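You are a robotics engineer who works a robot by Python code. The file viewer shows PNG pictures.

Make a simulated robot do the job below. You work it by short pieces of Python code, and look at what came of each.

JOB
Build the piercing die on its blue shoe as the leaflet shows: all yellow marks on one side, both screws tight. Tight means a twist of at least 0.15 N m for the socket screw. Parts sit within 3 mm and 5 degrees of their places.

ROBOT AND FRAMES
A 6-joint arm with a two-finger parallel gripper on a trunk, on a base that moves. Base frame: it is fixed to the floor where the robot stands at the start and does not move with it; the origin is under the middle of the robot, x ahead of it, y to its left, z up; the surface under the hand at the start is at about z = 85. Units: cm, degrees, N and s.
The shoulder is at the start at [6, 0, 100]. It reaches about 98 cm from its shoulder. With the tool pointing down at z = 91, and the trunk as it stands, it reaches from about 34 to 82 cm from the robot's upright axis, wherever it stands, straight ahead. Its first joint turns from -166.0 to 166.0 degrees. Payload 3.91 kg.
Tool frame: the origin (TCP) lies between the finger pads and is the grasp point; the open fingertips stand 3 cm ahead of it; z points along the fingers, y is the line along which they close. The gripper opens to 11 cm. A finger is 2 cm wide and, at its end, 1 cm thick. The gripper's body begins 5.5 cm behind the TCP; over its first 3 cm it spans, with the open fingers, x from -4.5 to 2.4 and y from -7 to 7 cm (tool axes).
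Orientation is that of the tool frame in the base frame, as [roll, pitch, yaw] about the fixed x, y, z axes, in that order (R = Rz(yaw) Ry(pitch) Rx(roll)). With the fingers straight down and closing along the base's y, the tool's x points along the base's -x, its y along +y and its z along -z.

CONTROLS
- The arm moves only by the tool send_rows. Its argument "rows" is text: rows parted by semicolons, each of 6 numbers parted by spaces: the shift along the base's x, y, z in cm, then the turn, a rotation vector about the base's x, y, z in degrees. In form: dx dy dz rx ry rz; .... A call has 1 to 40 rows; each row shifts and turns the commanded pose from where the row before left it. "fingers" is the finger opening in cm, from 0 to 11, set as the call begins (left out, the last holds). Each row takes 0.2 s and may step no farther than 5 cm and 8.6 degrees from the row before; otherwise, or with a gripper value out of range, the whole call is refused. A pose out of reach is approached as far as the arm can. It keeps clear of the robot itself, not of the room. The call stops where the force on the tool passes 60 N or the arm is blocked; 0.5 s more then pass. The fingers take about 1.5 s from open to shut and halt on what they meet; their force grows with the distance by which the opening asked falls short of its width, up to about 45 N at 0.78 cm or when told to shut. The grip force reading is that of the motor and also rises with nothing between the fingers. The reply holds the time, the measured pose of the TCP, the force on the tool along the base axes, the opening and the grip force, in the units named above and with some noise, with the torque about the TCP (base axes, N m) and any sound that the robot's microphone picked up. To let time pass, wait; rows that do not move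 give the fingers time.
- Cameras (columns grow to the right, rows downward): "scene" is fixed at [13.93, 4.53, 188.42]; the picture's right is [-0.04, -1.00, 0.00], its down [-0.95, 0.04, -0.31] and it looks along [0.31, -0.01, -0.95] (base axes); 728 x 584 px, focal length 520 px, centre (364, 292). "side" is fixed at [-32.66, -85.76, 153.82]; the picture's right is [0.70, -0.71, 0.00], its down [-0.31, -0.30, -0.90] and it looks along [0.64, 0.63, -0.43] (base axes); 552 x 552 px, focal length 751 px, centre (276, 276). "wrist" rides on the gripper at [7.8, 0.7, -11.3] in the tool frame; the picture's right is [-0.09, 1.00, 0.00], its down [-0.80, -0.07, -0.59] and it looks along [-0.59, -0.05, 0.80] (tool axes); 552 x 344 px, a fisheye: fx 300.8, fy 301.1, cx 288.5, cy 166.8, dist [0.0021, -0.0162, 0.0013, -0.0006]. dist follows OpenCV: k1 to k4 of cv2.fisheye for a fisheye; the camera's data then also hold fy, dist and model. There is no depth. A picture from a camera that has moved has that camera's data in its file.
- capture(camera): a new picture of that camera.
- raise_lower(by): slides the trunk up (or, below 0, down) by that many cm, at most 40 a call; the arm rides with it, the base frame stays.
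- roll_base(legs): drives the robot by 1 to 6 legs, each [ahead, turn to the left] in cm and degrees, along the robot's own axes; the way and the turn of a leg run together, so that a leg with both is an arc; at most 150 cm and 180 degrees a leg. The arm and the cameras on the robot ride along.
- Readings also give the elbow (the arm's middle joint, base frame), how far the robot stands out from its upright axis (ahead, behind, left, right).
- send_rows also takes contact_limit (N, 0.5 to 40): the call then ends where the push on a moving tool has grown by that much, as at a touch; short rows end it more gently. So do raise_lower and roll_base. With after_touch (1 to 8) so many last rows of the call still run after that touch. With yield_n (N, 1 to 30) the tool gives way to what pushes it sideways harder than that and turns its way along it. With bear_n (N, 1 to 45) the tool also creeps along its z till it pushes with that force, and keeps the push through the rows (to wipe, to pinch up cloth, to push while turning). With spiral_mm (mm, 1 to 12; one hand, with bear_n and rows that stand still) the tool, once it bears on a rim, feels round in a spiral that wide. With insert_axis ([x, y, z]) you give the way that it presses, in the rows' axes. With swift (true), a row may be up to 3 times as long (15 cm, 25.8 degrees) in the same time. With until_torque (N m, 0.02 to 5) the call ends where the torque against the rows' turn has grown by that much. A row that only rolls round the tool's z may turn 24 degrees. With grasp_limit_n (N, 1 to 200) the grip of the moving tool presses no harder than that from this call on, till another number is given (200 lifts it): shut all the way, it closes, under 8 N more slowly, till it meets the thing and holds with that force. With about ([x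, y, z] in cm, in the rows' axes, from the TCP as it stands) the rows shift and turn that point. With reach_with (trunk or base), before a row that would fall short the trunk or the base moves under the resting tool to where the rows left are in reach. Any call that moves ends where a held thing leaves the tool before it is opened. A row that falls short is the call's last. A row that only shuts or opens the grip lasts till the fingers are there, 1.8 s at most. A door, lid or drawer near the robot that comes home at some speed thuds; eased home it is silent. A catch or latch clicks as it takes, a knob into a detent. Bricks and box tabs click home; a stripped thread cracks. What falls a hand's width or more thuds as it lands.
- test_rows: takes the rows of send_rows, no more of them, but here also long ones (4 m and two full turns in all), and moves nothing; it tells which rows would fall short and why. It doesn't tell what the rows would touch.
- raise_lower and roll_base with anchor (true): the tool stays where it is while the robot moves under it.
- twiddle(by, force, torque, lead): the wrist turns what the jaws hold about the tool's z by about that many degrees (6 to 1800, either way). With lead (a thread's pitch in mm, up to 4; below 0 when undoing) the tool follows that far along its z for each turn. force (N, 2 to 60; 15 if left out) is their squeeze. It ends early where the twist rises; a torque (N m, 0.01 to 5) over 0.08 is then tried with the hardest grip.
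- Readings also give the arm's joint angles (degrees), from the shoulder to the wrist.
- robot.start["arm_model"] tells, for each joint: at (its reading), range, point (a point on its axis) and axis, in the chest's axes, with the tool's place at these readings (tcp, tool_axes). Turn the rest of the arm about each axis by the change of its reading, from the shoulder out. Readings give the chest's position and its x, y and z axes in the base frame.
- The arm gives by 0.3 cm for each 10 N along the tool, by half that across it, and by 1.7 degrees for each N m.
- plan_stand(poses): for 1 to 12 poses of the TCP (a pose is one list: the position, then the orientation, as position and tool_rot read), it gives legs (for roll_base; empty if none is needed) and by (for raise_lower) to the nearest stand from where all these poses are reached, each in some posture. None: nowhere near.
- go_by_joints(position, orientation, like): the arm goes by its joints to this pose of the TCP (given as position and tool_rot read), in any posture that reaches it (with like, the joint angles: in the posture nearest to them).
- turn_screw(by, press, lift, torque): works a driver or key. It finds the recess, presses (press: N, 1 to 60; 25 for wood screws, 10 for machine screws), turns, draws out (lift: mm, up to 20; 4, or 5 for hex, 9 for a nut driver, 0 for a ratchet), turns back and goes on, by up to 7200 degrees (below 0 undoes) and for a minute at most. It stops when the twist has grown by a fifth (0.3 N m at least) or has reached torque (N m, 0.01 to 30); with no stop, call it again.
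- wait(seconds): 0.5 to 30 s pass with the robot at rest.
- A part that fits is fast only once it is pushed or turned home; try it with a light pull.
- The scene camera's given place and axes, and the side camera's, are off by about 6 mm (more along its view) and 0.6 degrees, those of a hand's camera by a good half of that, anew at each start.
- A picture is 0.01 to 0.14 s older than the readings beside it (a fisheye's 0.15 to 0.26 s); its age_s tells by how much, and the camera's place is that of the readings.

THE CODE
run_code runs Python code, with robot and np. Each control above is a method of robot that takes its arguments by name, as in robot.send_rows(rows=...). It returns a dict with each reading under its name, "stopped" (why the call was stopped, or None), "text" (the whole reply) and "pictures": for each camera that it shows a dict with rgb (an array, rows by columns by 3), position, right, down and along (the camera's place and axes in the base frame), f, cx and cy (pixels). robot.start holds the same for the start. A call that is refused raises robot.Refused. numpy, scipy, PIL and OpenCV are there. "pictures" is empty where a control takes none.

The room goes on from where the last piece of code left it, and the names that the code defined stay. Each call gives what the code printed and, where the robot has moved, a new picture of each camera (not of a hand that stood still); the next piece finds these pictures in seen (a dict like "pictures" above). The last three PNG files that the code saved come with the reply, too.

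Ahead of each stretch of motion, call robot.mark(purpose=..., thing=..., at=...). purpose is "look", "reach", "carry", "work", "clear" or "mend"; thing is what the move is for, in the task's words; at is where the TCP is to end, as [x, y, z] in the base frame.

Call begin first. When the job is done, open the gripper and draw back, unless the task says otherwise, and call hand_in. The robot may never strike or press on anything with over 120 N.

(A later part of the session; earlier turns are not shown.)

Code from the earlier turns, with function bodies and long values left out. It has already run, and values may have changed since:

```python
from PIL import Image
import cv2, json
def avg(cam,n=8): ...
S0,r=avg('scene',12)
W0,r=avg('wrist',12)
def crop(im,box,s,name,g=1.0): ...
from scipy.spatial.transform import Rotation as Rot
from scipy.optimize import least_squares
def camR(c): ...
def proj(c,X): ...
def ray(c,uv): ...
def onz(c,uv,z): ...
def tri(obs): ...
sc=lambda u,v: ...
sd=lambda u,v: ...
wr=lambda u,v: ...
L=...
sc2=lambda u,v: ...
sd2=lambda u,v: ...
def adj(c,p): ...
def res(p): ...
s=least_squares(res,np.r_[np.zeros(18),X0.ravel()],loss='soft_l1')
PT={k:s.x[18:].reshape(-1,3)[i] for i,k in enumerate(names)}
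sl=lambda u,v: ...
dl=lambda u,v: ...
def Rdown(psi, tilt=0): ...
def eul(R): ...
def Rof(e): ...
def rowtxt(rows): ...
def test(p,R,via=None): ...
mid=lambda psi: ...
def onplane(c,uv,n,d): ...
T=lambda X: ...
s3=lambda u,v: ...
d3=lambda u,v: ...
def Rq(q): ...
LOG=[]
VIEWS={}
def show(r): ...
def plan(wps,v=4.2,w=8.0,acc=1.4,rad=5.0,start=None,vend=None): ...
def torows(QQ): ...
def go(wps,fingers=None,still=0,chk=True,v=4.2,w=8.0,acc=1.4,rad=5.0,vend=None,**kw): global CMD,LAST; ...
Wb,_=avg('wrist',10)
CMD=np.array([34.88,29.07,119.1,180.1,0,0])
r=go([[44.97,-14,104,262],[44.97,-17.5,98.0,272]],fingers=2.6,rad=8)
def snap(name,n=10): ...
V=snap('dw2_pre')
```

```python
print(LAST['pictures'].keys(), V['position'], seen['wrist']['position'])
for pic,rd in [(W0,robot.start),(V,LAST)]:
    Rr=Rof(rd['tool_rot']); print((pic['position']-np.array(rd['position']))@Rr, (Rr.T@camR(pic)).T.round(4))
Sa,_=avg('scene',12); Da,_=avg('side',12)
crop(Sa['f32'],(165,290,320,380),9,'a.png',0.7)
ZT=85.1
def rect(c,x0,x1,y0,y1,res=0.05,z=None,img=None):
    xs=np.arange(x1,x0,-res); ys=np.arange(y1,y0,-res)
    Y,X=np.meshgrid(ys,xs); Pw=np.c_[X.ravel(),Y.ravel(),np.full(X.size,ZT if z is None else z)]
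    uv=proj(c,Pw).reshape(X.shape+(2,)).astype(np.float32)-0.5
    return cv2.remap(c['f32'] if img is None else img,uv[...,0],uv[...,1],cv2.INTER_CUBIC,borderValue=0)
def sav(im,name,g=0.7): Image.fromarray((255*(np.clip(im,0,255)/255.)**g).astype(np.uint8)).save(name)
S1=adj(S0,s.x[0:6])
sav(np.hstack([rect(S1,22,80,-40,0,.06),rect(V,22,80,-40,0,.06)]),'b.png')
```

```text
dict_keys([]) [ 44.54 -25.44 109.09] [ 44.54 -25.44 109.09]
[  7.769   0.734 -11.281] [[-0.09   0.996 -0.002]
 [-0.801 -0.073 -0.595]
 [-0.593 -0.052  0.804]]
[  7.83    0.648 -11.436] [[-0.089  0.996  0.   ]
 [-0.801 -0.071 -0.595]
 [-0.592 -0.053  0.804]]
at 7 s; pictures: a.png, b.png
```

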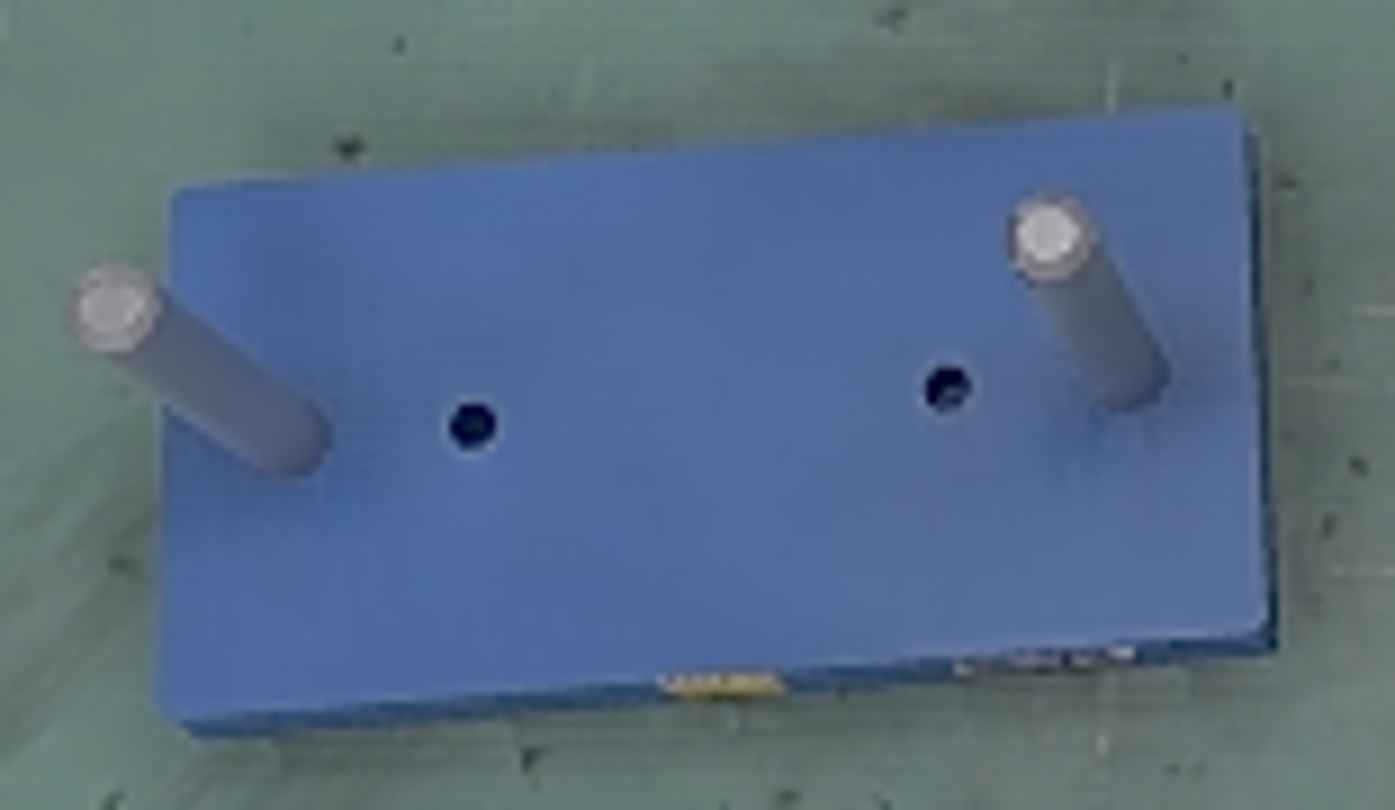

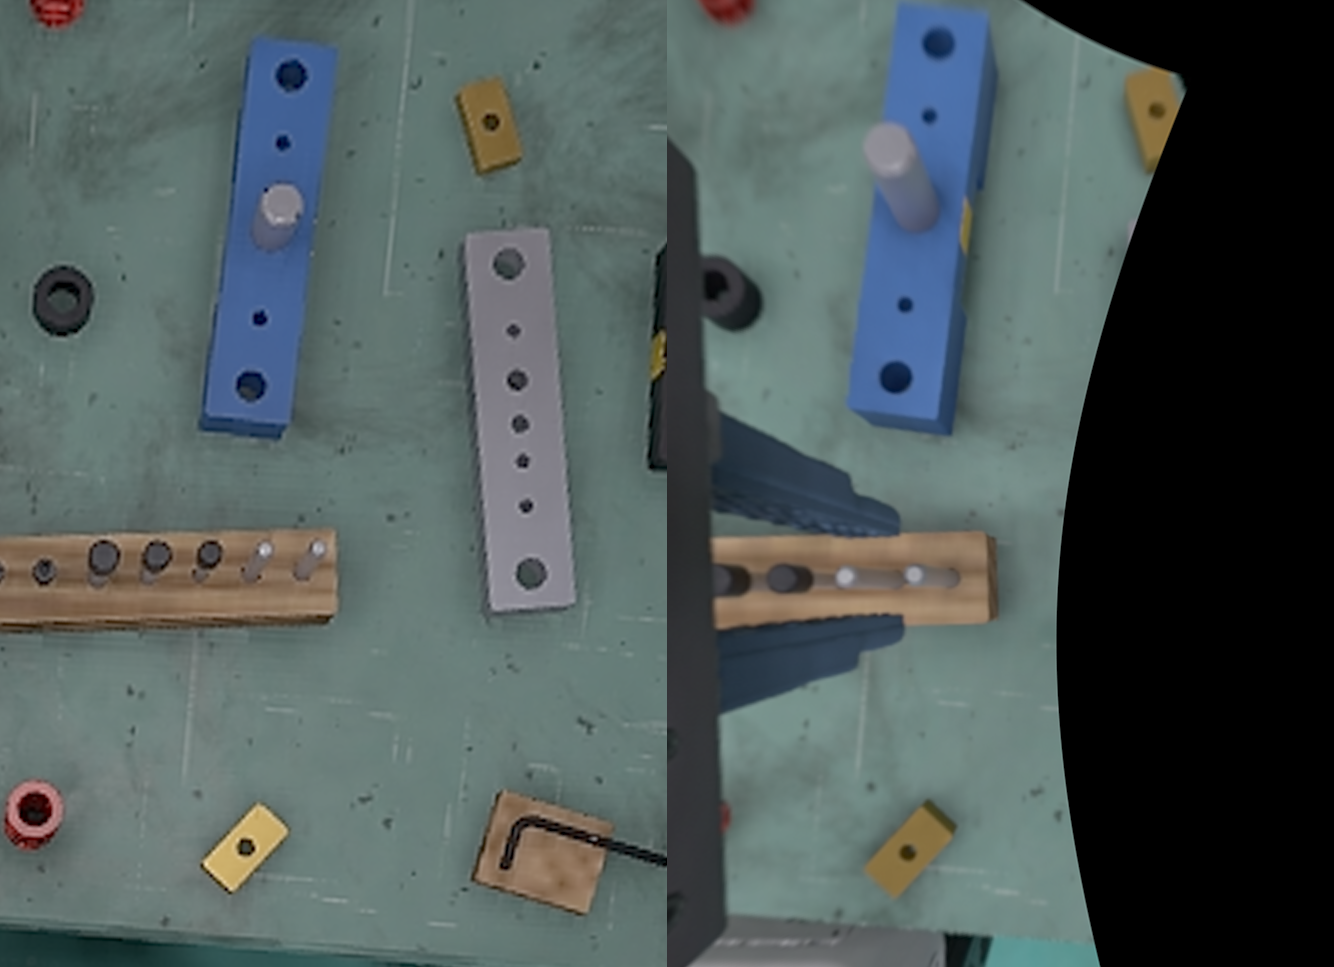

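```python
from scipy import ndimage as ndi
RX=(20,100,-55,60); RES=0.06
def g2w(rc,res=RES): rc=np.atleast_2d(rc); return np.c_[RX[1]-rc[:,0]*res,RX[3]-rc[:,1]*res,np.full(len(rc),ZT)]
def tabmask(im):
    b=cv2.GaussianBlur(im,(0,0),2.5); R,G,B=b[...,0],b[...,1],b[...,2]; S=R+G+B+1e-3
    m=((G-R)/S>0.02)&((G-R)/S<0.105)&((G-B)/S>-0.004)&((G-B)/S<0.06)&(S>90)
    m=ndi.binary_opening(m,iterations=2); 
    holes,n=ndi.label(~m); sz=ndi.sum(~m,holes,np.arange(1,n+1)); m|=np.isin(holes,1+np.where(sz<120)[0])
    return m
def hp(im,s1=2.0,s2=9):
    g=np.log(im.mean(2).clip(1)); return (cv2.GaussianBlur(g,(0,0),s1)-cv2.GaussianBlur(g,(0,0),s2)).astype(np.float32)
def mkref(cams):
    global REF,ANCH,REFCAM
    REFCAM=cams[0]; ims=[rect(c,*RX,RES) for c in cams]; ms=[tabmask(i) for i in ims]
    im=np.where(ms[0][...,None]|~ms[1][...,None],ims[0],ims[1]); m=ms[0]|ms[1]
    REF=hp(im,1.3); me=ndi.distance_transform_edt(m)>24
    pts=cv2.goodFeaturesToTrack(REF,900,0.01,20,mask=me.astype(np.uint8),blockSize=15)[:,0,::-1].astype(int)
    ANCH=pts; return im,m
Sa1=adj(Sa,s.x[0:6]); im,m=mkref([S1,Sa1]); ANCH_UV=proj(S1,g2w(ANCH)); print(len(ANCH))
HE=np.zeros(6); SP=s.x[0:6].copy()
RTC=np.array([[-0.0893,0.996,-0.001],[-0.8006,-0.072,-0.5948],[-0.5925,-0.0526,0.8039]]).T; U,_,Vt=np.linalg.svd(RTC); RTC=U@Vt; TTC=np.array([7.8,0.7,-11.33])
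def toolpose(c):
    R=camR(c)@RTC.T; return c['position']-R@TTC,R
def wcal(c,he=None,nz=None):
    he=HE if he is None else he; nz=c.get('nz',np.zeros(6)) if nz is None else nz
    p,R=toolpose(c); p=p+nz[:3]; R=Rot.from_rotvec(np.radians(nz[3:])).as_matrix()@R
    o=dict(c); o['position']=p+R@(TTC+he[:3]); Rc=R@Rot.from_rotvec(np.radians(he[3:])).as_matrix()@RTC
    o['right'],o['down'],o['along']=Rc.T; o['tp']=p; o['tR']=R; return o
def match(c,cal,sr=12,h=16,thr=0.72):
    im=rect(cal,*RX,RES); m=ndi.distance_transform_edt(tabmask(im))>h+2; H=hp(im,1.6); out=[]
    for i,(a,b) in enumerate(ANCH):
        if a<h+sr or b<h+sr or a>=H.shape[0]-h-sr or b>=H.shape[1]-h-sr or not m[a,b]: continue
        t=REF[a-h:a+h+1,b-h:b+h+1]; cc=cv2.matchTemplate(H[a-h-sr:a+h+sr+1,b-h-sr:b+h+sr+1],t,cv2.TM_CCOEFF_NORMED)
        y,x=np.unravel_index(cc.argmax(),cc.shape)
        if cc[y,x]<thr or min(x,y)==0 or max(x,y)==2*sr: continue
        gy=(cc[y+1,x]-cc[y-1,x])/2; gx=(cc[y,x+1]-cc[y,x-1])/2
        Hs=np.array([[cc[y+1,x]+cc[y-1,x]-2*cc[y,x],(cc[y+1,x+1]+cc[y-1,x-1]-cc[y+1,x-1]-cc[y-1,x+1])/4],[0,cc[y,x+1]+cc[y,x-1]-2*cc[y,x]]]); Hs[1,0]=Hs[0,1]
        ev=np.linalg.eigvalsh(-Hs)
        if ev[0]<0.008: continue
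        d=-np.linalg.solve(Hs,[gy,gx]); 
        if abs(d).max()>1: continue
        X=g2w([a+y-sr+d[0],b+x-sr+d[1]]); out.append(np.r_[i,proj(cal,X)[0],cc[y,x]])
    return np.array(out).reshape(-1,4)
def BA(keys,verbose=True):
    global HE,SP,ZTf
    def res(p,split=False):
        sc_=adj(S0,p[:6]); zt=p[6]; he=p[7:13]; A=onz(sc_,ANCH_UV,zt); o=[]
        for j,k in enumerate(keys):
            c=VIEWS[k]; M=c['m']; cal=wcal(c,he,p[13+6*j:19+6*j]); X=A[M[:,0].astype(int)]
            d=np.linalg.norm(X-cal['position'],axis=1); sig=np.hypot(0.04*300/d,0.25)
            o.append(((proj(cal,X)-M[:,1:3])/sig[:,None]).ravel())
        if split: return o
        o=[np.sign(x)*np.sqrt(4*np.log1p(x*x/4)) for x in o]
        o+=[p[:3]/.45,p[3:6]/.4,[(zt-85.1)/.4],he[:3]/.25,he[3:]/.25,(p[13:].reshape(-1,6)/[.05,.05,.05,.07,.07,.07]).ravel()]
        return np.concatenate(o)
    p0=np.r_[SP,globals().get('ZTf',85.1),HE,np.concatenate([VIEWS[k].get('nz',np.zeros(6)) for k in keys])]
    so=least_squares(res,p0); p=so.x; SP=p[:6]; ZTf=p[6]; HE=p[7:13]
    sdv=np.sqrt(np.diag(np.linalg.inv(so.jac.T@so.jac)))
    for j,(k,e) in enumerate(zip(keys,res(p,True))):
        VIEWS[k]['nz']=p[13+6*j:19+6*j]
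        if verbose: print(k,len(e)//2,'med %.2f'%np.median(abs(e)) if len(e) else '',VIEWS[k]['nz'])
    print('scene',SP,'zt',ZTf,'+-',sdv[6],'\nHE',HE,'+-',sdv[7:13])
for k in VIEWS: VIEWS[k]['m']=match(VIEWS[k],wcal(VIEWS[k]))
BA(list(VIEWS))
```

```text
273
w0 47 med 0.20 [ 0.016  0.024 -0.009 -0.004 -0.014  0.013]
wb 49 med 0.18 [-0.02  -0.02   0.002 -0.003  0.018 -0.05 ]
dw2_pre 28 med 0.23 [-0.001  0.007  0.008  0.004  0.007  0.03 ]
scene [ 0.365 -0.873  0.253  0.088  0.026 -0.077] zt 84.84259571638941 +- 0.2206126722489967 
HE [-0.082  0.111 -0.022 -0.018 -0.02   0.08 ] +- [0.132 0.124 0.193 0.057 0.073 0.176]
at 7 s; pictures: none, as the robot has not moved
```

```python
from PIL import ImageDraw
def zoom(c,box,sc_,name,pts=(),g=0.65,lines=()):
    im=(255*(np.clip(c['f32'],0,255)/255.)**g).astype(np.uint8)
    I=Image.fromarray(im).crop(box); I=I.resize((int(I.width*sc_),int(I.height*sc_)),Image.BICUBIC); d=ImageDraw.Draw(I)
    for u in range((box[0]+9)//10*10,box[2],10): d.line([((u-box[0])*sc_,0),((u-box[0])*sc_,8)],fill='yellow'); d.text(((u-box[0])*sc_+2,8),str(u),fill='yellow')
    for u in range((box[1]+9)//10*10,box[3],10): d.line([(0,(u-box[1])*sc_),(8,(u-box[1])*sc_)],fill='yellow'); d.text((10,(u-box[1])*sc_-5),str(u),fill='yellow')
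    for p in pts:
        x,y=(np.array(p)-box[:2])*sc_; d.line([(x-6,y),(x+6,y)],fill='red'); d.line([(x,y-6),(x,y+6)],fill='red')
    for l in lines:
        q=(np.array(l)-box[:2])*sc_
        for x,y in q: d.ellipse([x-1,y-1,x+1,y+1],fill=(255,0,0))
    if name: I.save(name)
    return I
Vc=wcal(V)
def tool2w(c,X): return c['tp']+np.atleast_2d(X)@c['tR'].T
def w2tool(c,X): return (np.atleast_2d(X)-c['tp'])@c['tR']
pts=[proj(Vc,tool2w(Vc,[x,y,3]))[0] for x in(1,-1) for y in(1.305,-1.305)]
zoom(V,(230,60,340,170),10,'a.png',pts,g=0.55)
S1=adj(S0,SP); print(Vc['tp'],eul(Vc['tR']))
print(tri([(S1,L['dw2'][0]),(Vc,(795/2.8,281/2.8))]),tri([(S1,L['dw1'][0]),(Vc,(806/2.8,393/2.8))]))
```

```text
[ 45.    -17.594  97.783] [-179.743    0.088  -87.837]
(array([ 45.187, -17.633,  91.7  ]), [[0.01, 0.02], [-0.05, 0.02]]) (array([ 45.094, -14.639,  91.658]), [[-0.01, -0.03], [0.08, -0.04]])
at 7 s; pictures: a.png
```

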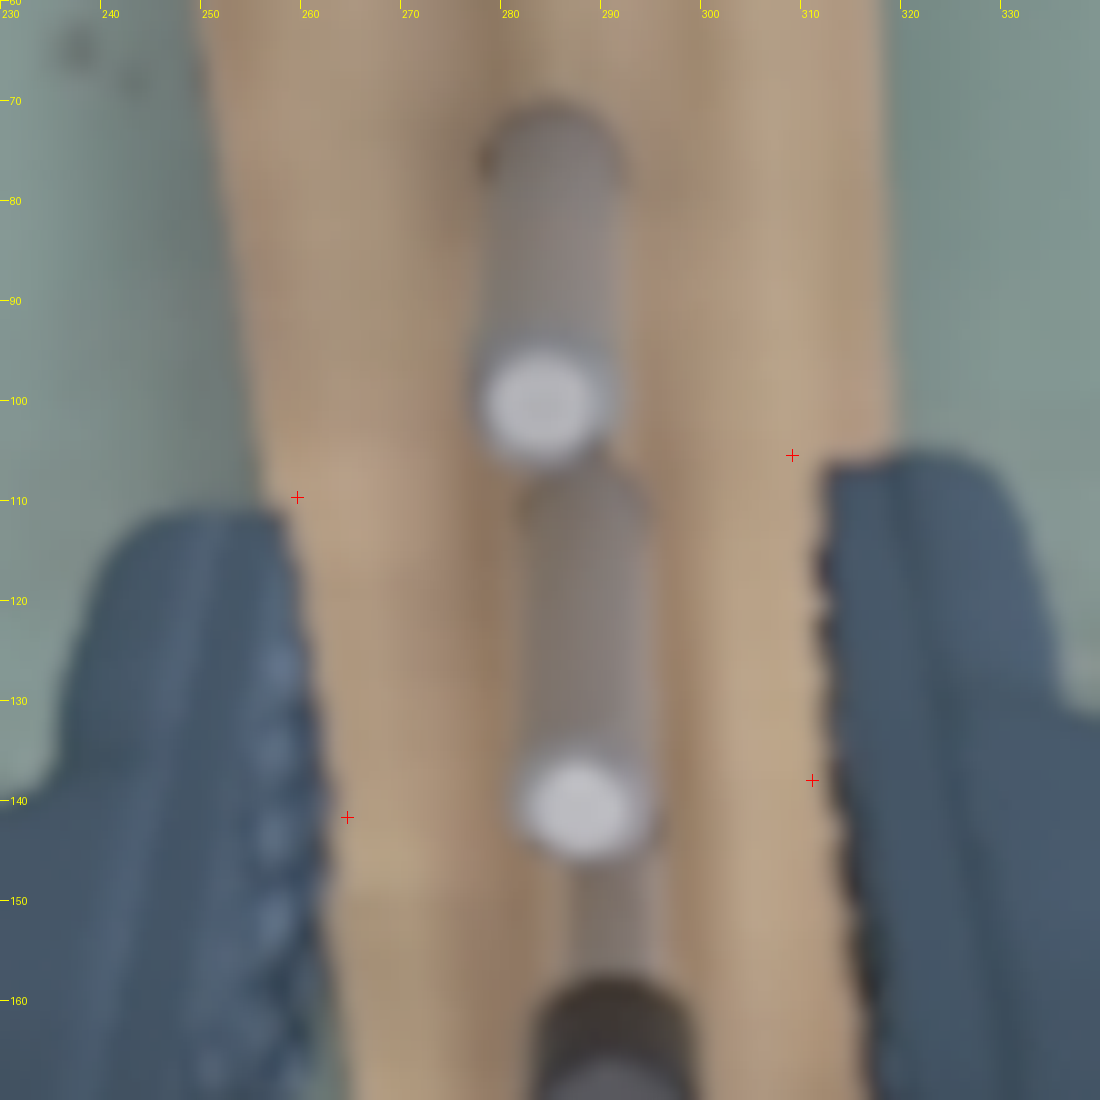

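```python
def q_of(p,R,psi0=None):
    psi0=CMD[3] if psi0 is None else psi0
    so=least_squares(lambda a:Rot.from_matrix(Rq(np.r_[0,0,0,a])@R.T).as_rotvec(),[psi0,CMD[4],0]); return np.r_[p,so.x]
def sync(c=None):
    global CMD
    if c is None: CMD=q_of(np.array(LAST['position']),Rof(LAST['tool_rot']))
    else: CMD=q_of(c['tp'],c['tR'])
    return CMD
def grip(f,n=1,**kw):
    global LAST
    r=robot.send_rows(rows='; '.join(['0 0 0 0 0 0']*n),fingers=f,**kw); LAST=r; show(r); return r
def look(name,ba=True,n=10,keys=None,verbose=False):
    p=snap(name,n); p['m']=match(p,wcal(p),sr=8)
    if ba: BA(keys or list(VIEWS),verbose)
    c=wcal(p); print(name,'n',len(p['m']),'nz',p.get('nz'),'pose',q_of(c['tp'],c['tR']),'cmd',CMD); return c
print(sync(Vc))
robot.mark(purpose='reach',thing='first dowel pin',at=[45.16,-17.63,93.2])
go([[45.16,-17.63,93.2,272]],acc=1.0)
grip(0,n=1,grasp_limit_n=30)
C=look('dw2_grip'); zoom(C,(230,60,340,170),10,'a.png',g=0.55)
```

```text
[ 45.    -17.594  97.783 272.163   0.088   0.257]
t 8.1 p [45.11, -17.54, 93.44] rot [179.7, 0.1, -88.0] F [0.7, -0.8, 0.0] T [0.0, 0.02, 0.02] open 2.61 gf 0.1 stop None
t 9.4 p [45.15, -17.54, 93.39] rot [179.7, 0.0, -88.5] F [-0.8, -0.1, -0.3] T [0.03, -0.01, -0.02] open 0.84 gf 30.2 stop None
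scene [ 0.308 -0.861  0.192  0.088 -0.025 -0.1  ] zt 84.88600891901744 +- 0.21010303217759646 
HE [-0.097  0.094 -0.026 -0.015 -0.045  0.071] +- [0.118 0.12  0.193 0.049 0.065 0.175]
dw2_grip n 19 nz [ 0.008  0.007 -0.02   0.009 -0.01   0.09 ] pose [ 45.183 -17.622  93.368 271.729  -0.061  -0.205] cmd [ 45.16 -17.63  93.2  272.     0.     0.  ]
at 9 s; pictures: scene, wrist, side, a.png
```

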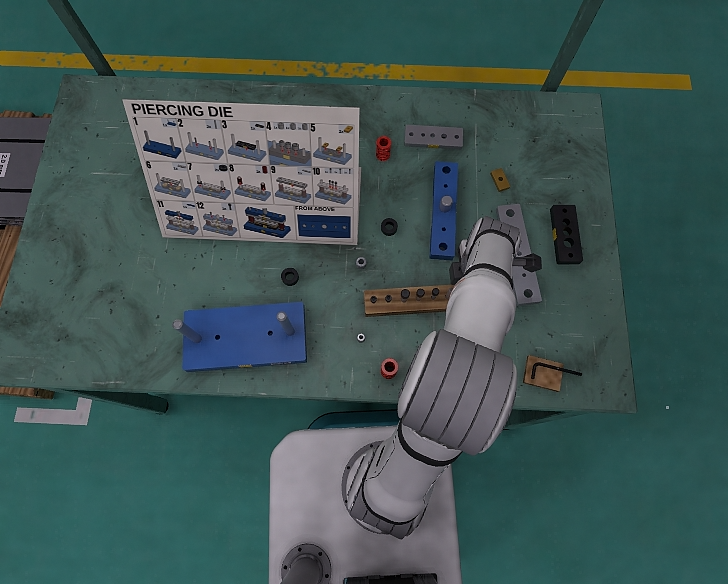

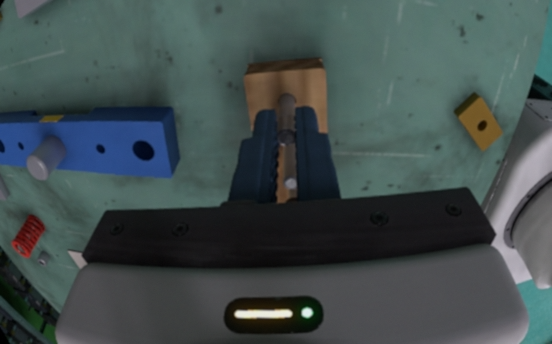

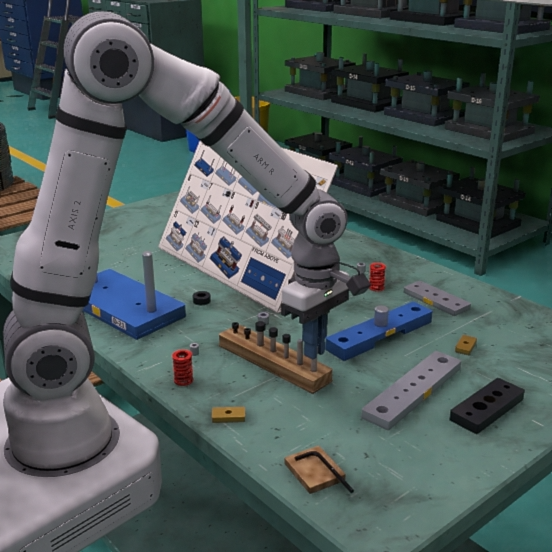

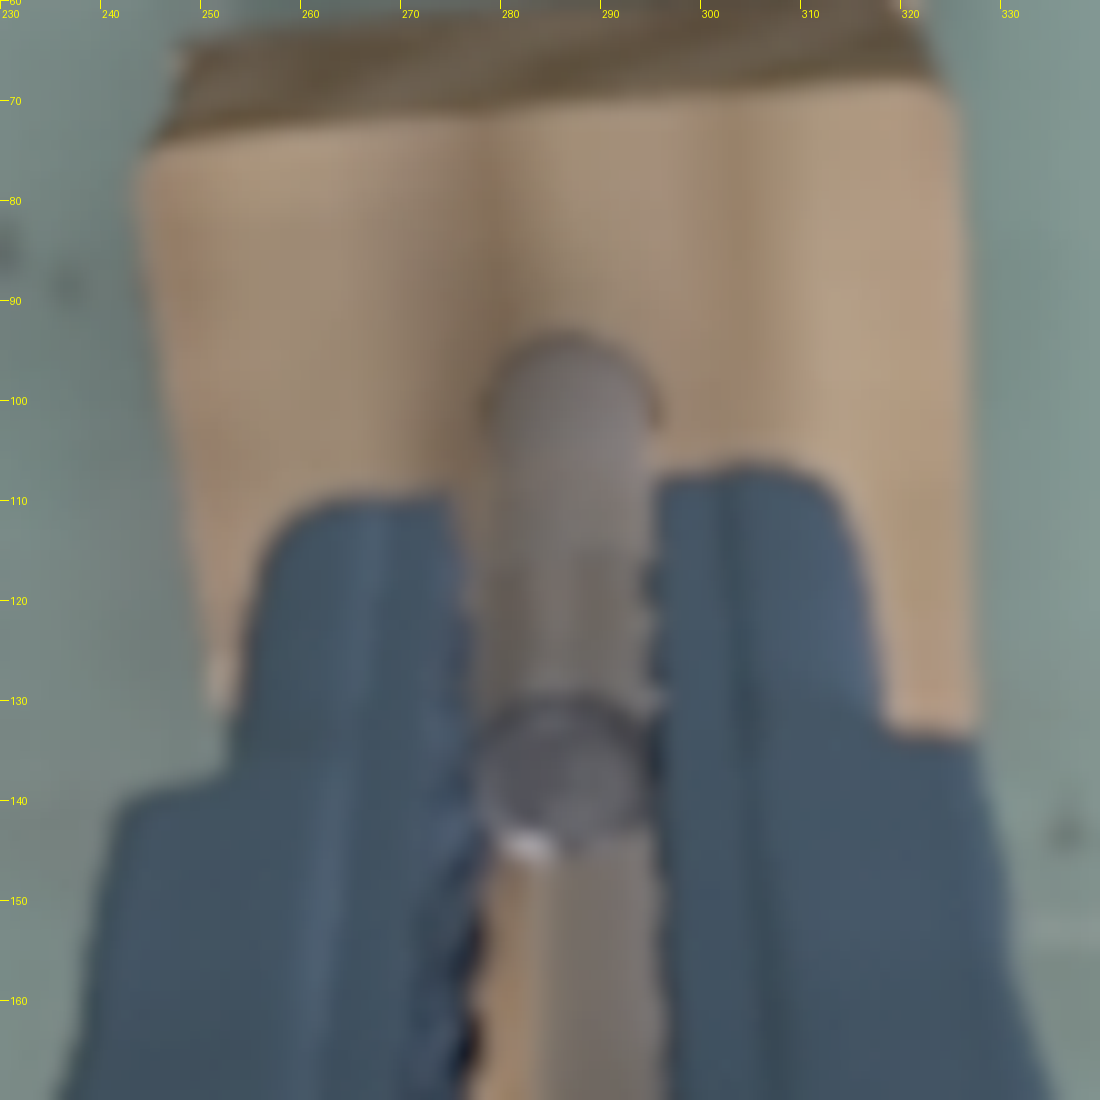

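```python
CMD=np.array([45.13,-17.536,93.417,271.84,-0.088,-0.257])
def intool(c,uv,zt):
    d=ray(c,uv)@c['tR']; o=w2tool(c,c['position'])[0]; return o+d*((zt-o[2])/d[:,2])[:,None]
print('top in tool',intool(C,(286,137.5),1.7),'rack hole',intool(C,(286.8,100.5),93.4-87.1))
def blob(c,uv,r=6,dark=True,ch=None,it=3):
    g=c['f32'].mean(2) if ch is None else c['f32'][...,ch]
    uv=np.array(uv,float)
    for i in range(it):
        x0,y0=int(uv[0]-r-3),int(uv[1]-r-3); x0=max(x0,0);y0=max(y0,0); sub=g[y0:int(uv[1]+r+4),x0:int(uv[0]+r+4)]
        yy,xx=np.mgrid[:sub.shape[0],:sub.shape[1]]; xx=xx+x0+.5; yy=yy+y0+.5; d=np.hypot(xx-uv[0],yy-uv[1])
        bg=np.median(sub[(d>r)&(d<r+2.5)]); w=(bg-sub) if dark else (sub-bg); w=np.where(d<=r,w,0); w=np.clip(w/w.max()-.2,0,.4)
        uv=np.array([(w*xx).sum(),(w*yy).sum()])/w.sum()
    return uv
def cams(): 
    global S1,Sa1
    S1=adj(S0,SP); Sa1=adj(Sa,SP)
cams(); w0=wcal(VIEWS['w0']); wb=wcal(VIEWS['wb'])
for nm,su,u0 in [('holeR',(165+947/9,290+388/9),(241.5,81.2)),('holeL',(165+472/9,290+425/9),(310.5,72.5))]:
    a=blob(Sa1,su,4,ch=2); b=blob(w0,u0,5,ch=2); X,e=tri([(Sa1,a),(w0,b)]); cc=blob(wb,proj(wb,X)[0],5,ch=2); X,e=tri([(Sa1,a),(w0,b),(wb,cc)]); PT[nm]=X; print(nm,X,e)
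for nm,su,u0 in [('postR',(165+1047/9,290+234/9),(197,121)),('postL',(165+113/9,290+306/9),(352.2,102.5))]:
    X,e=tri([(Sa1,su),(w0,u0)]); PT[nm]=X; print(nm,X,e)
h=PT['holeR']
robot.mark(purpose='carry',thing='first dowel pin',at=[h[0],h[1],94])
go([[45.13,-17.536,104,271.84],[h[0]+1,h[1]-6,112,257],[h[0],h[1],108,257],[h[0],h[1],97.3,257]],rad=[5,6,3],vend=0.5,still=1)
C=look('dw2_hole'); zoom(C,(220,20,350,150),8,'a.png',[proj(C,h)[0]],g=0.6)
```

```text
top in tool [[-0.089 -0.027  1.7  ]] rack hole [[-0.09  -0.004  6.3  ]]
holeR [38.952 21.386 87.641] [[0.02, 0.04], [0.11, 0.07], [-0.08, -0.02]]
holeL [38.572 31.832 87.677] [[-0.0, -0.06], [0.05, 0.02], [-0.06, -0.1]]
postR [39.164 17.426 99.235] [[0.02, 0.06], [0.04, 0.08]]
postL [38.599 35.886 98.981] [[-0.07, -0.06], [-0.1, -0.09]]
t 13.7 p [39.13, 21.44, 97.29] rot [179.9, 0.0, -102.9] F [0.1, 0.1, -0.5] T [0.02, -0.02, 0.03] open 0.83 gf 29.7 stop None
scene [ 0.304 -0.862  0.193  0.092 -0.022 -0.115] zt 84.85760675127017 +- 0.1993863461533502 
HE [-0.097  0.104 -0.037 -0.011 -0.051  0.077] +- [0.074 0.073 0.193 0.047 0.063 0.101]
dw2_hole n 12 nz [-0.001  0.025  0.108  0.02  -0.038  0.032] pose [ 39.099  21.391  97.293 257.164  -0.081   0.057] cmd [ 38.952  21.386  97.3   257.      0.      0.   ]
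at 14 s; pictures: scene, wrist, side, a.png
```

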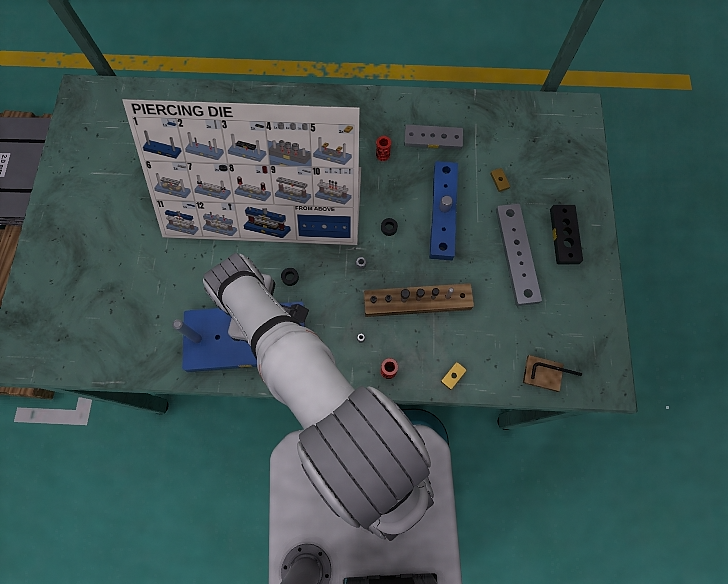

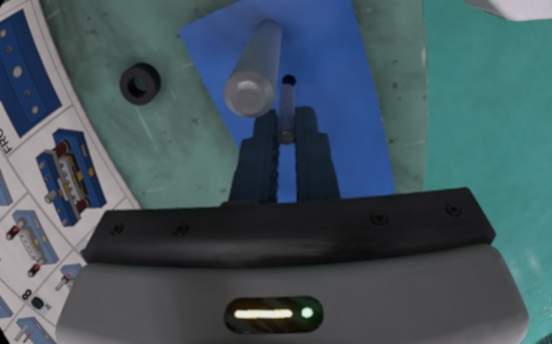

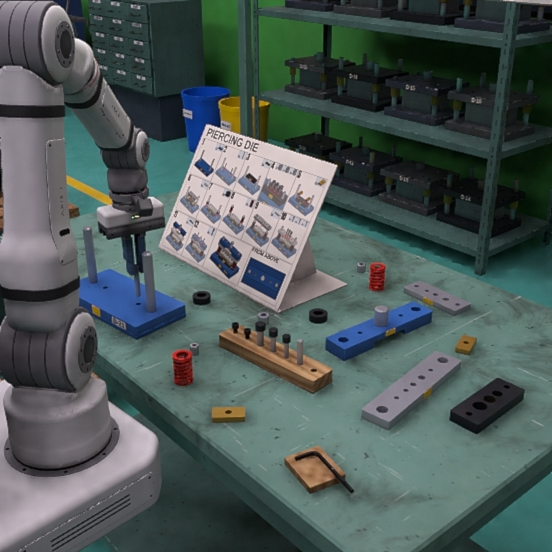

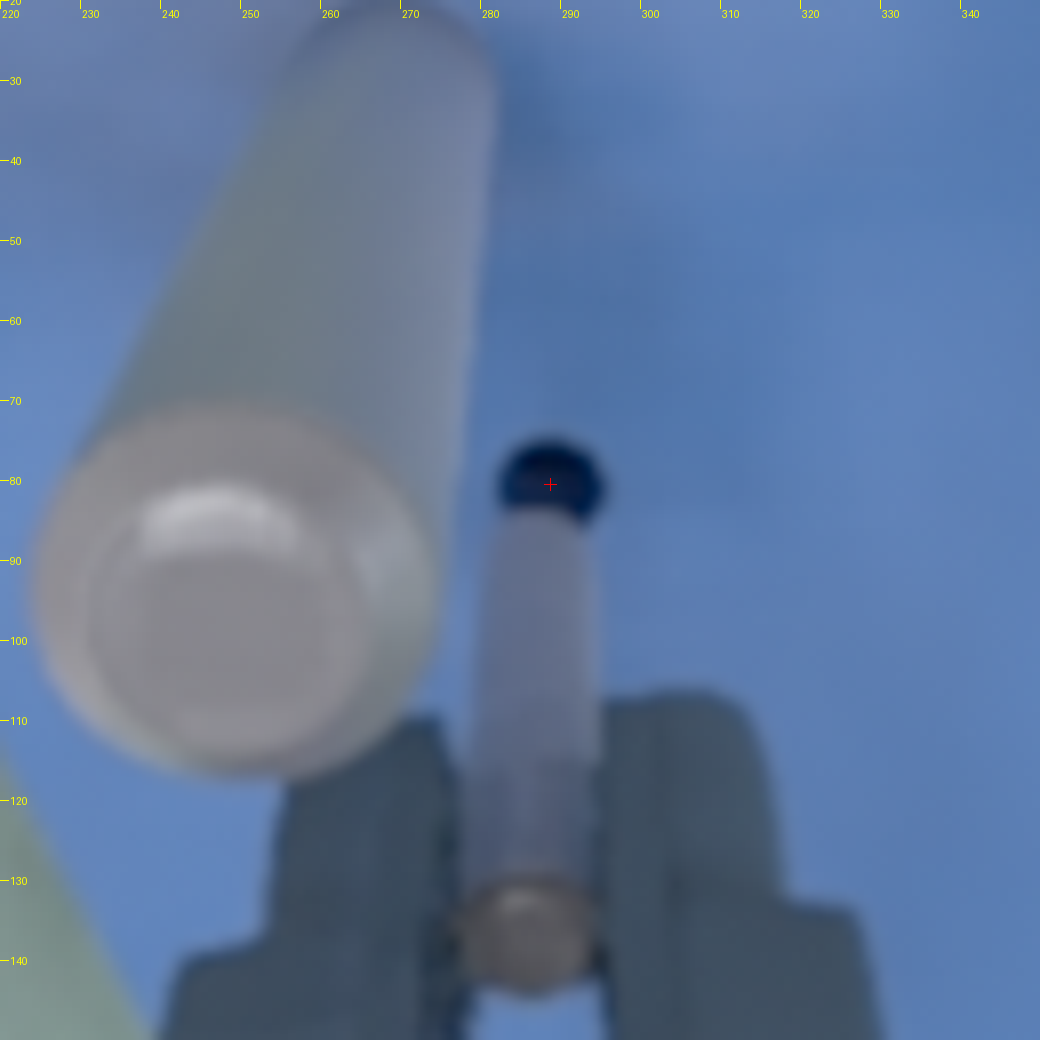

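```python
r=robot.wait(seconds=1.0); LAST=r; show(r)
C2=look('dw2_hole2')
def circ(X,r,n=48): a=np.linspace(0,2*np.pi,n,endpoint=False); return np.array(X)+r*np.c_[np.cos(a),np.sin(a),0*a]
print(C2['position']-C['position'], blob(C,(248,84),8,False), blob(C2,(248,84),8,False))
zoom(C2,(265,65,310,150),14,'a.png',lines=[proj(C2,circ(PT['holeR'],.5)),proj(C2,tool2w(C2,circ([-.09,-.02,1.85],.45))),proj(C2,tool2w(C2,circ([-.09,-.02,7.9],.45)))],g=0.6)
Dn,_=avg('side',6); zoom(Dn,(110,230,170,310),12,'b.png')
```

```text
t 14.7 p [39.12, 21.44, 97.31] rot [179.9, 0.0, -102.9] F [-0.6, 0.6, -1.0] T [-0.01, 0.02, 0.01] open 0.83 gf 30.6 stop None
scene [ 0.337 -0.876  0.178  0.089 -0.013 -0.091] zt 84.86895674395703 +- 0.19737473618284765 
HE [-0.1    0.083 -0.038 -0.005 -0.053  0.045] +- [0.065 0.064 0.192 0.047 0.062 0.088]
dw2_hole2 n 11 nz [ 0.017  0.017  0.005  0.009 -0.024  0.031] pose [ 39.109  21.383  97.22  257.162  -0.097   0.058] cmd [ 38.952  21.386  97.3   257.      0.      0.   ]
[ 0.032 -0.007 -0.071] [246.493  84.683] [247.024  85.183]
at 15 s; pictures: scene, wrist, side, a.png, b.png
```

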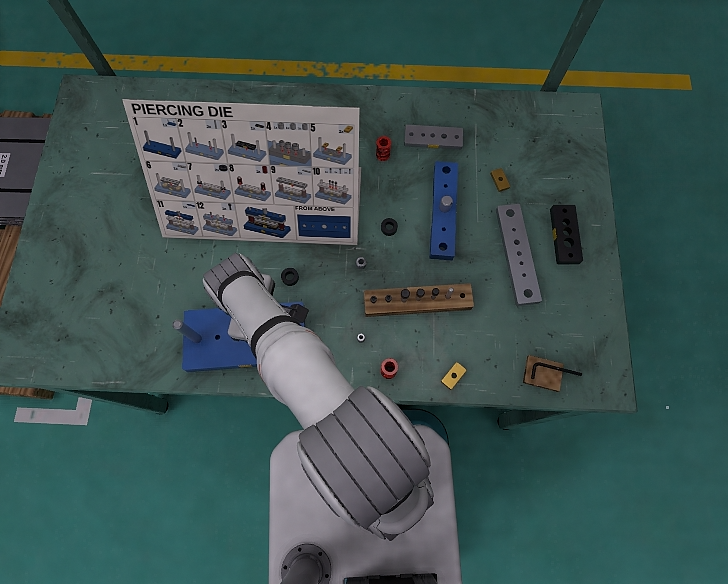

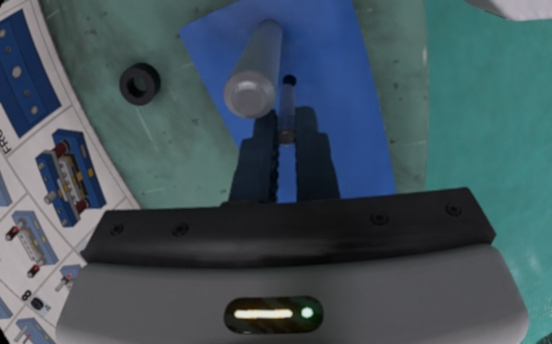

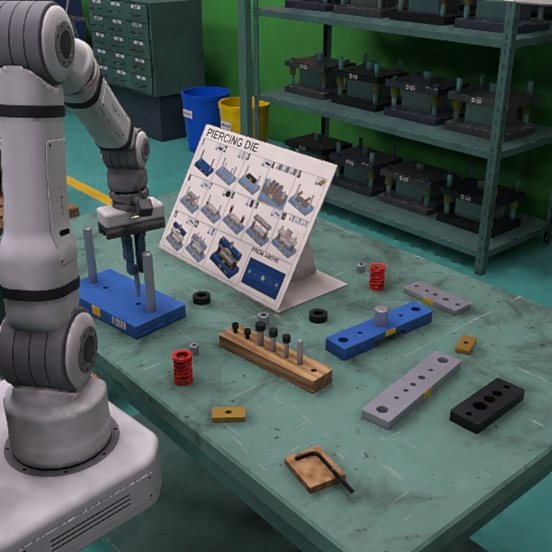

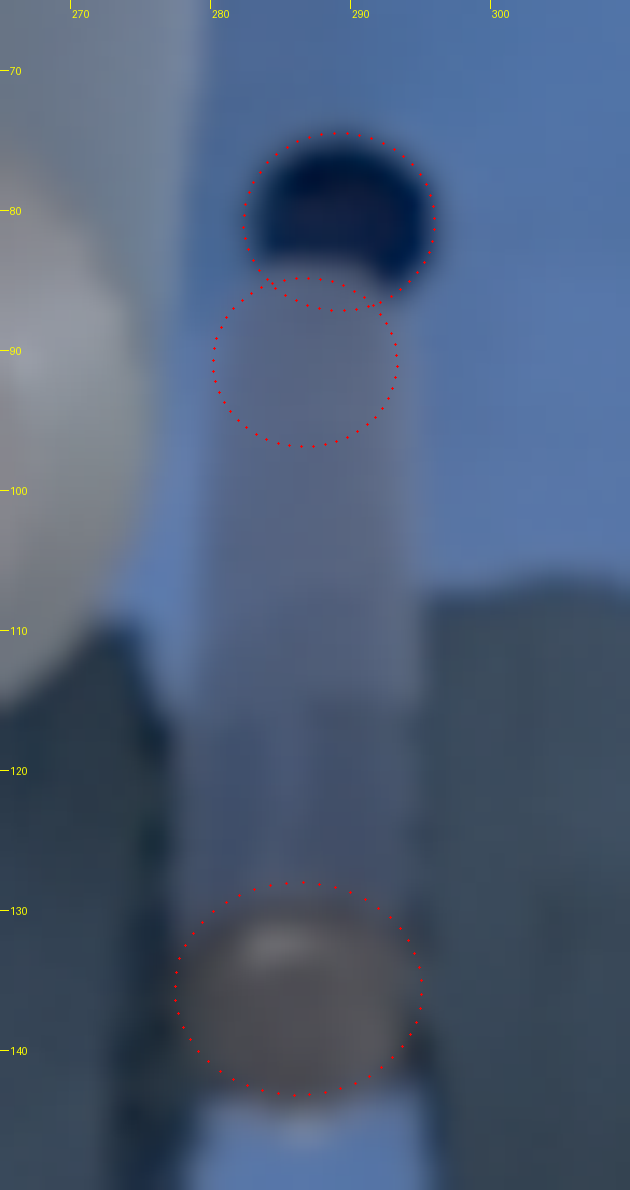

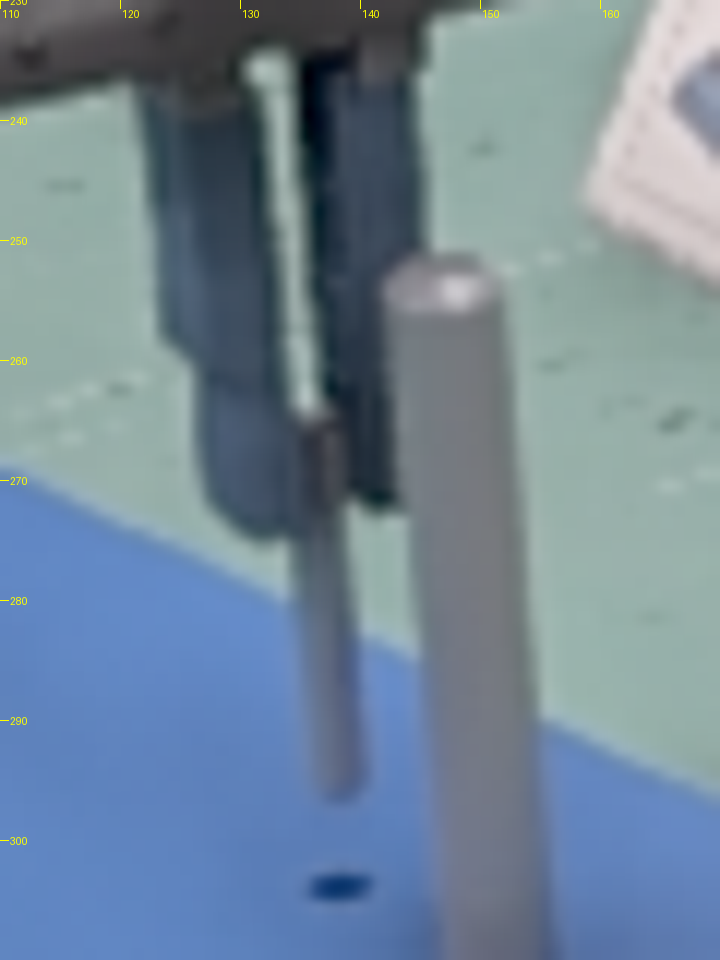

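```python
hole=onz(C2,(289.2,81.1),87.65)[0]; tip=tool2w(C2,[-.07,0,8.1])[0]; d=hole-tip; print(hole,tip,d)
go([[CMD[0]+d[0],CMD[1]+d[1],96.05,257]],acc=.6,still=1)
C=look('dw2_mouth'); hole=PT['holeR']; print(w2tool(C,hole))
zoom(C,(265,65,310,150),14,'a.png',lines=[proj(C,circ(PT['holeR'],.5)),proj(C,tool2w(C,circ([-.07,0,8.0],.45)))],g=0.6)
Dn,_=avg('side',6); zoom(Dn,(110,230,170,310),12,'b.png')
```

```text
[38.959 21.397 87.65 ] [39.129 21.436 89.12 ] [-0.17  -0.038 -1.47 ]
t 15.6 p [38.86, 21.25, 96.11] rot [179.9, 0.0, -102.9] F [-0.6, -0.1, -0.8] T [0.02, -0.03, 0.0] open 0.83 gf 30.8 stop None
scene [ 0.336 -0.958  0.148  0.098 -0.024 -0.016] zt 84.8608672406056 +- 0.19640996337471422 
HE [-0.091  0.031 -0.047 -0.005 -0.049 -0.023] +- [0.061 0.06  0.192 0.046 0.061 0.081]
dw2_mouth n 10 nz [ 0.085  0.049  0.099  0.019 -0.055 -0.021] pose [ 38.816  21.262  96.095 257.175  -0.083   0.178] cmd [ 38.782  21.348  96.05  257.      0.      0.   ]
[[-0.163 -0.079  8.454]]
at 16 s; pictures: scene, wrist, side, a.png, b.png
```

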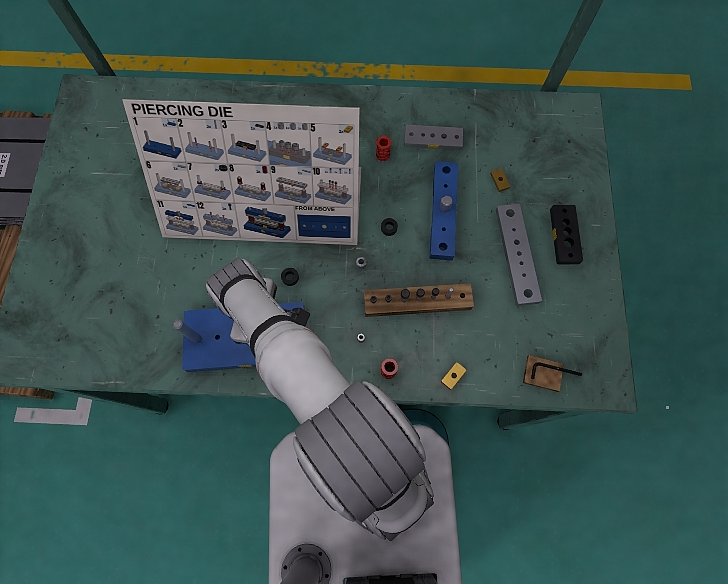

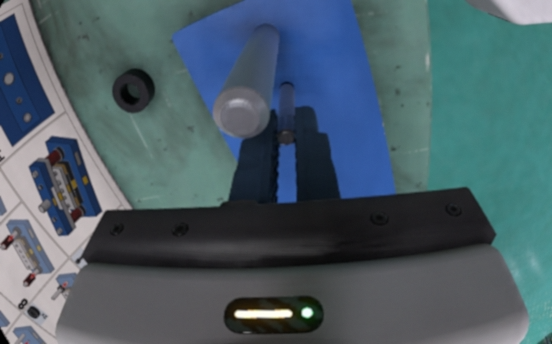

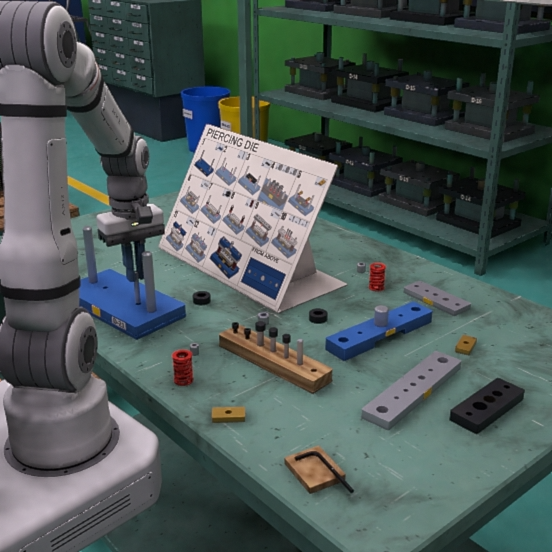

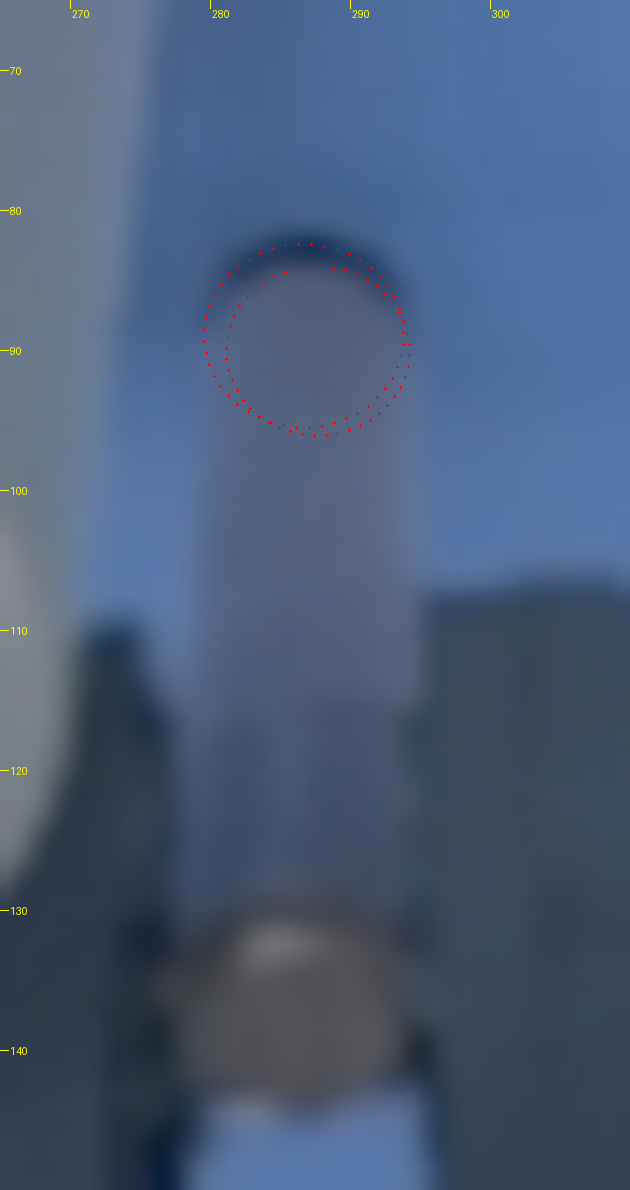

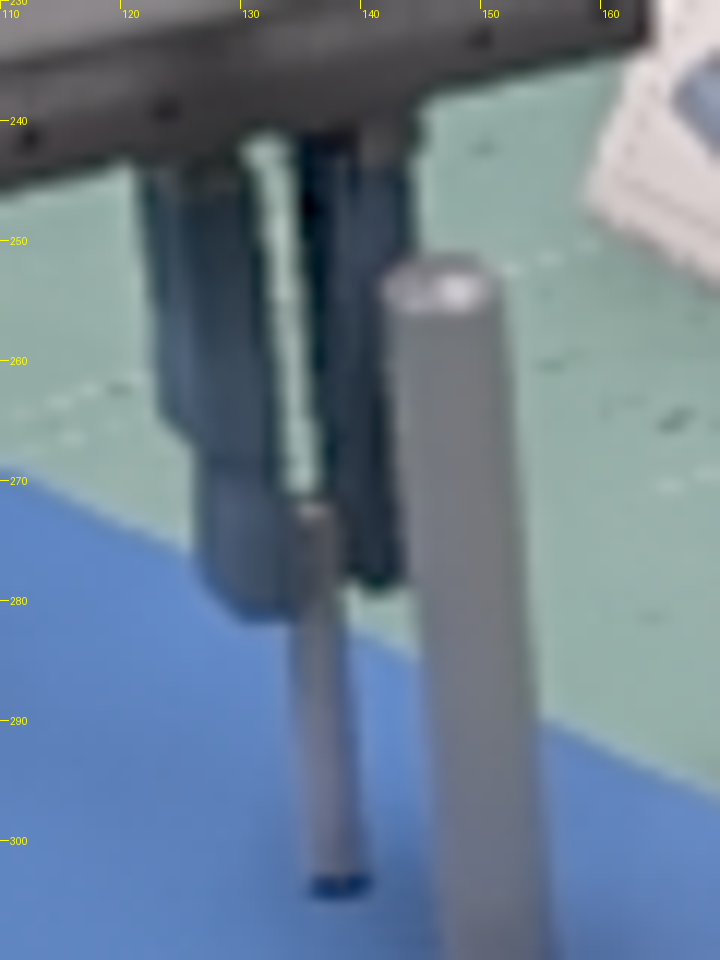

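```python
robot.mark(purpose='carry',thing='first dowel pin',at=[38.9,21.35,93.7])
r=go([[CMD[0]+.04,CMD[1]+.05,95.6,257],[CMD[0]+.04,CMD[1]+.05,93.0,257]],v=.45,acc=.4,rad=.2,contact_limit=8)
print(r['text'])
```

```text
t 17.6 p [38.89, 21.35, 93.8] rot [179.9, 0.0, -102.9] F [0.3, -0.3, 1.9] T [0.02, -0.02, 0.0] open 0.83 gf 30.0 stop stopped in row 7: the force on the tool changed by as much as was asked; the commanded pose now lies on the row's line, as far along as the tool got
clock: 17.6
position: [38.89, 21.35, 93.8]
tool_rot: [179.9, 0.0, -102.9]
contact_force: [0.3, -0.3, 1.9]
ft_torque: [0.02, -0.02, 0.0]
opening: 0.83
gripper_force: 30.0
joint angles: [-35.8, 7.3, 0.0, 130.4, 0.0, 42.3, -41.2]
elbow: [16.36, 5.18, 139.16]
joints allow a turn about the tool's z of: [210.0, -130.0]
trunk travel left (down, up): [-42.5, 18.5]
robot x, y, heading: [3.51, 0.14, 0.1]
stands out: [41.6, 26.0, 27.2, 26.3]
chest position: [3.22, 0.14, 99.96]
chest axes: [[1.0, 0.0, 0.0], [0.0, 1.0, 0.0], [0.0, 0.0, 1.0]]
stops so far: 1
stopped in row 7: the force on the tool changed by as much as was asked; the commanded pose now lies on the row's line, as far along as the tool got
at 18 s; pictures: scene, wrist, side
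```

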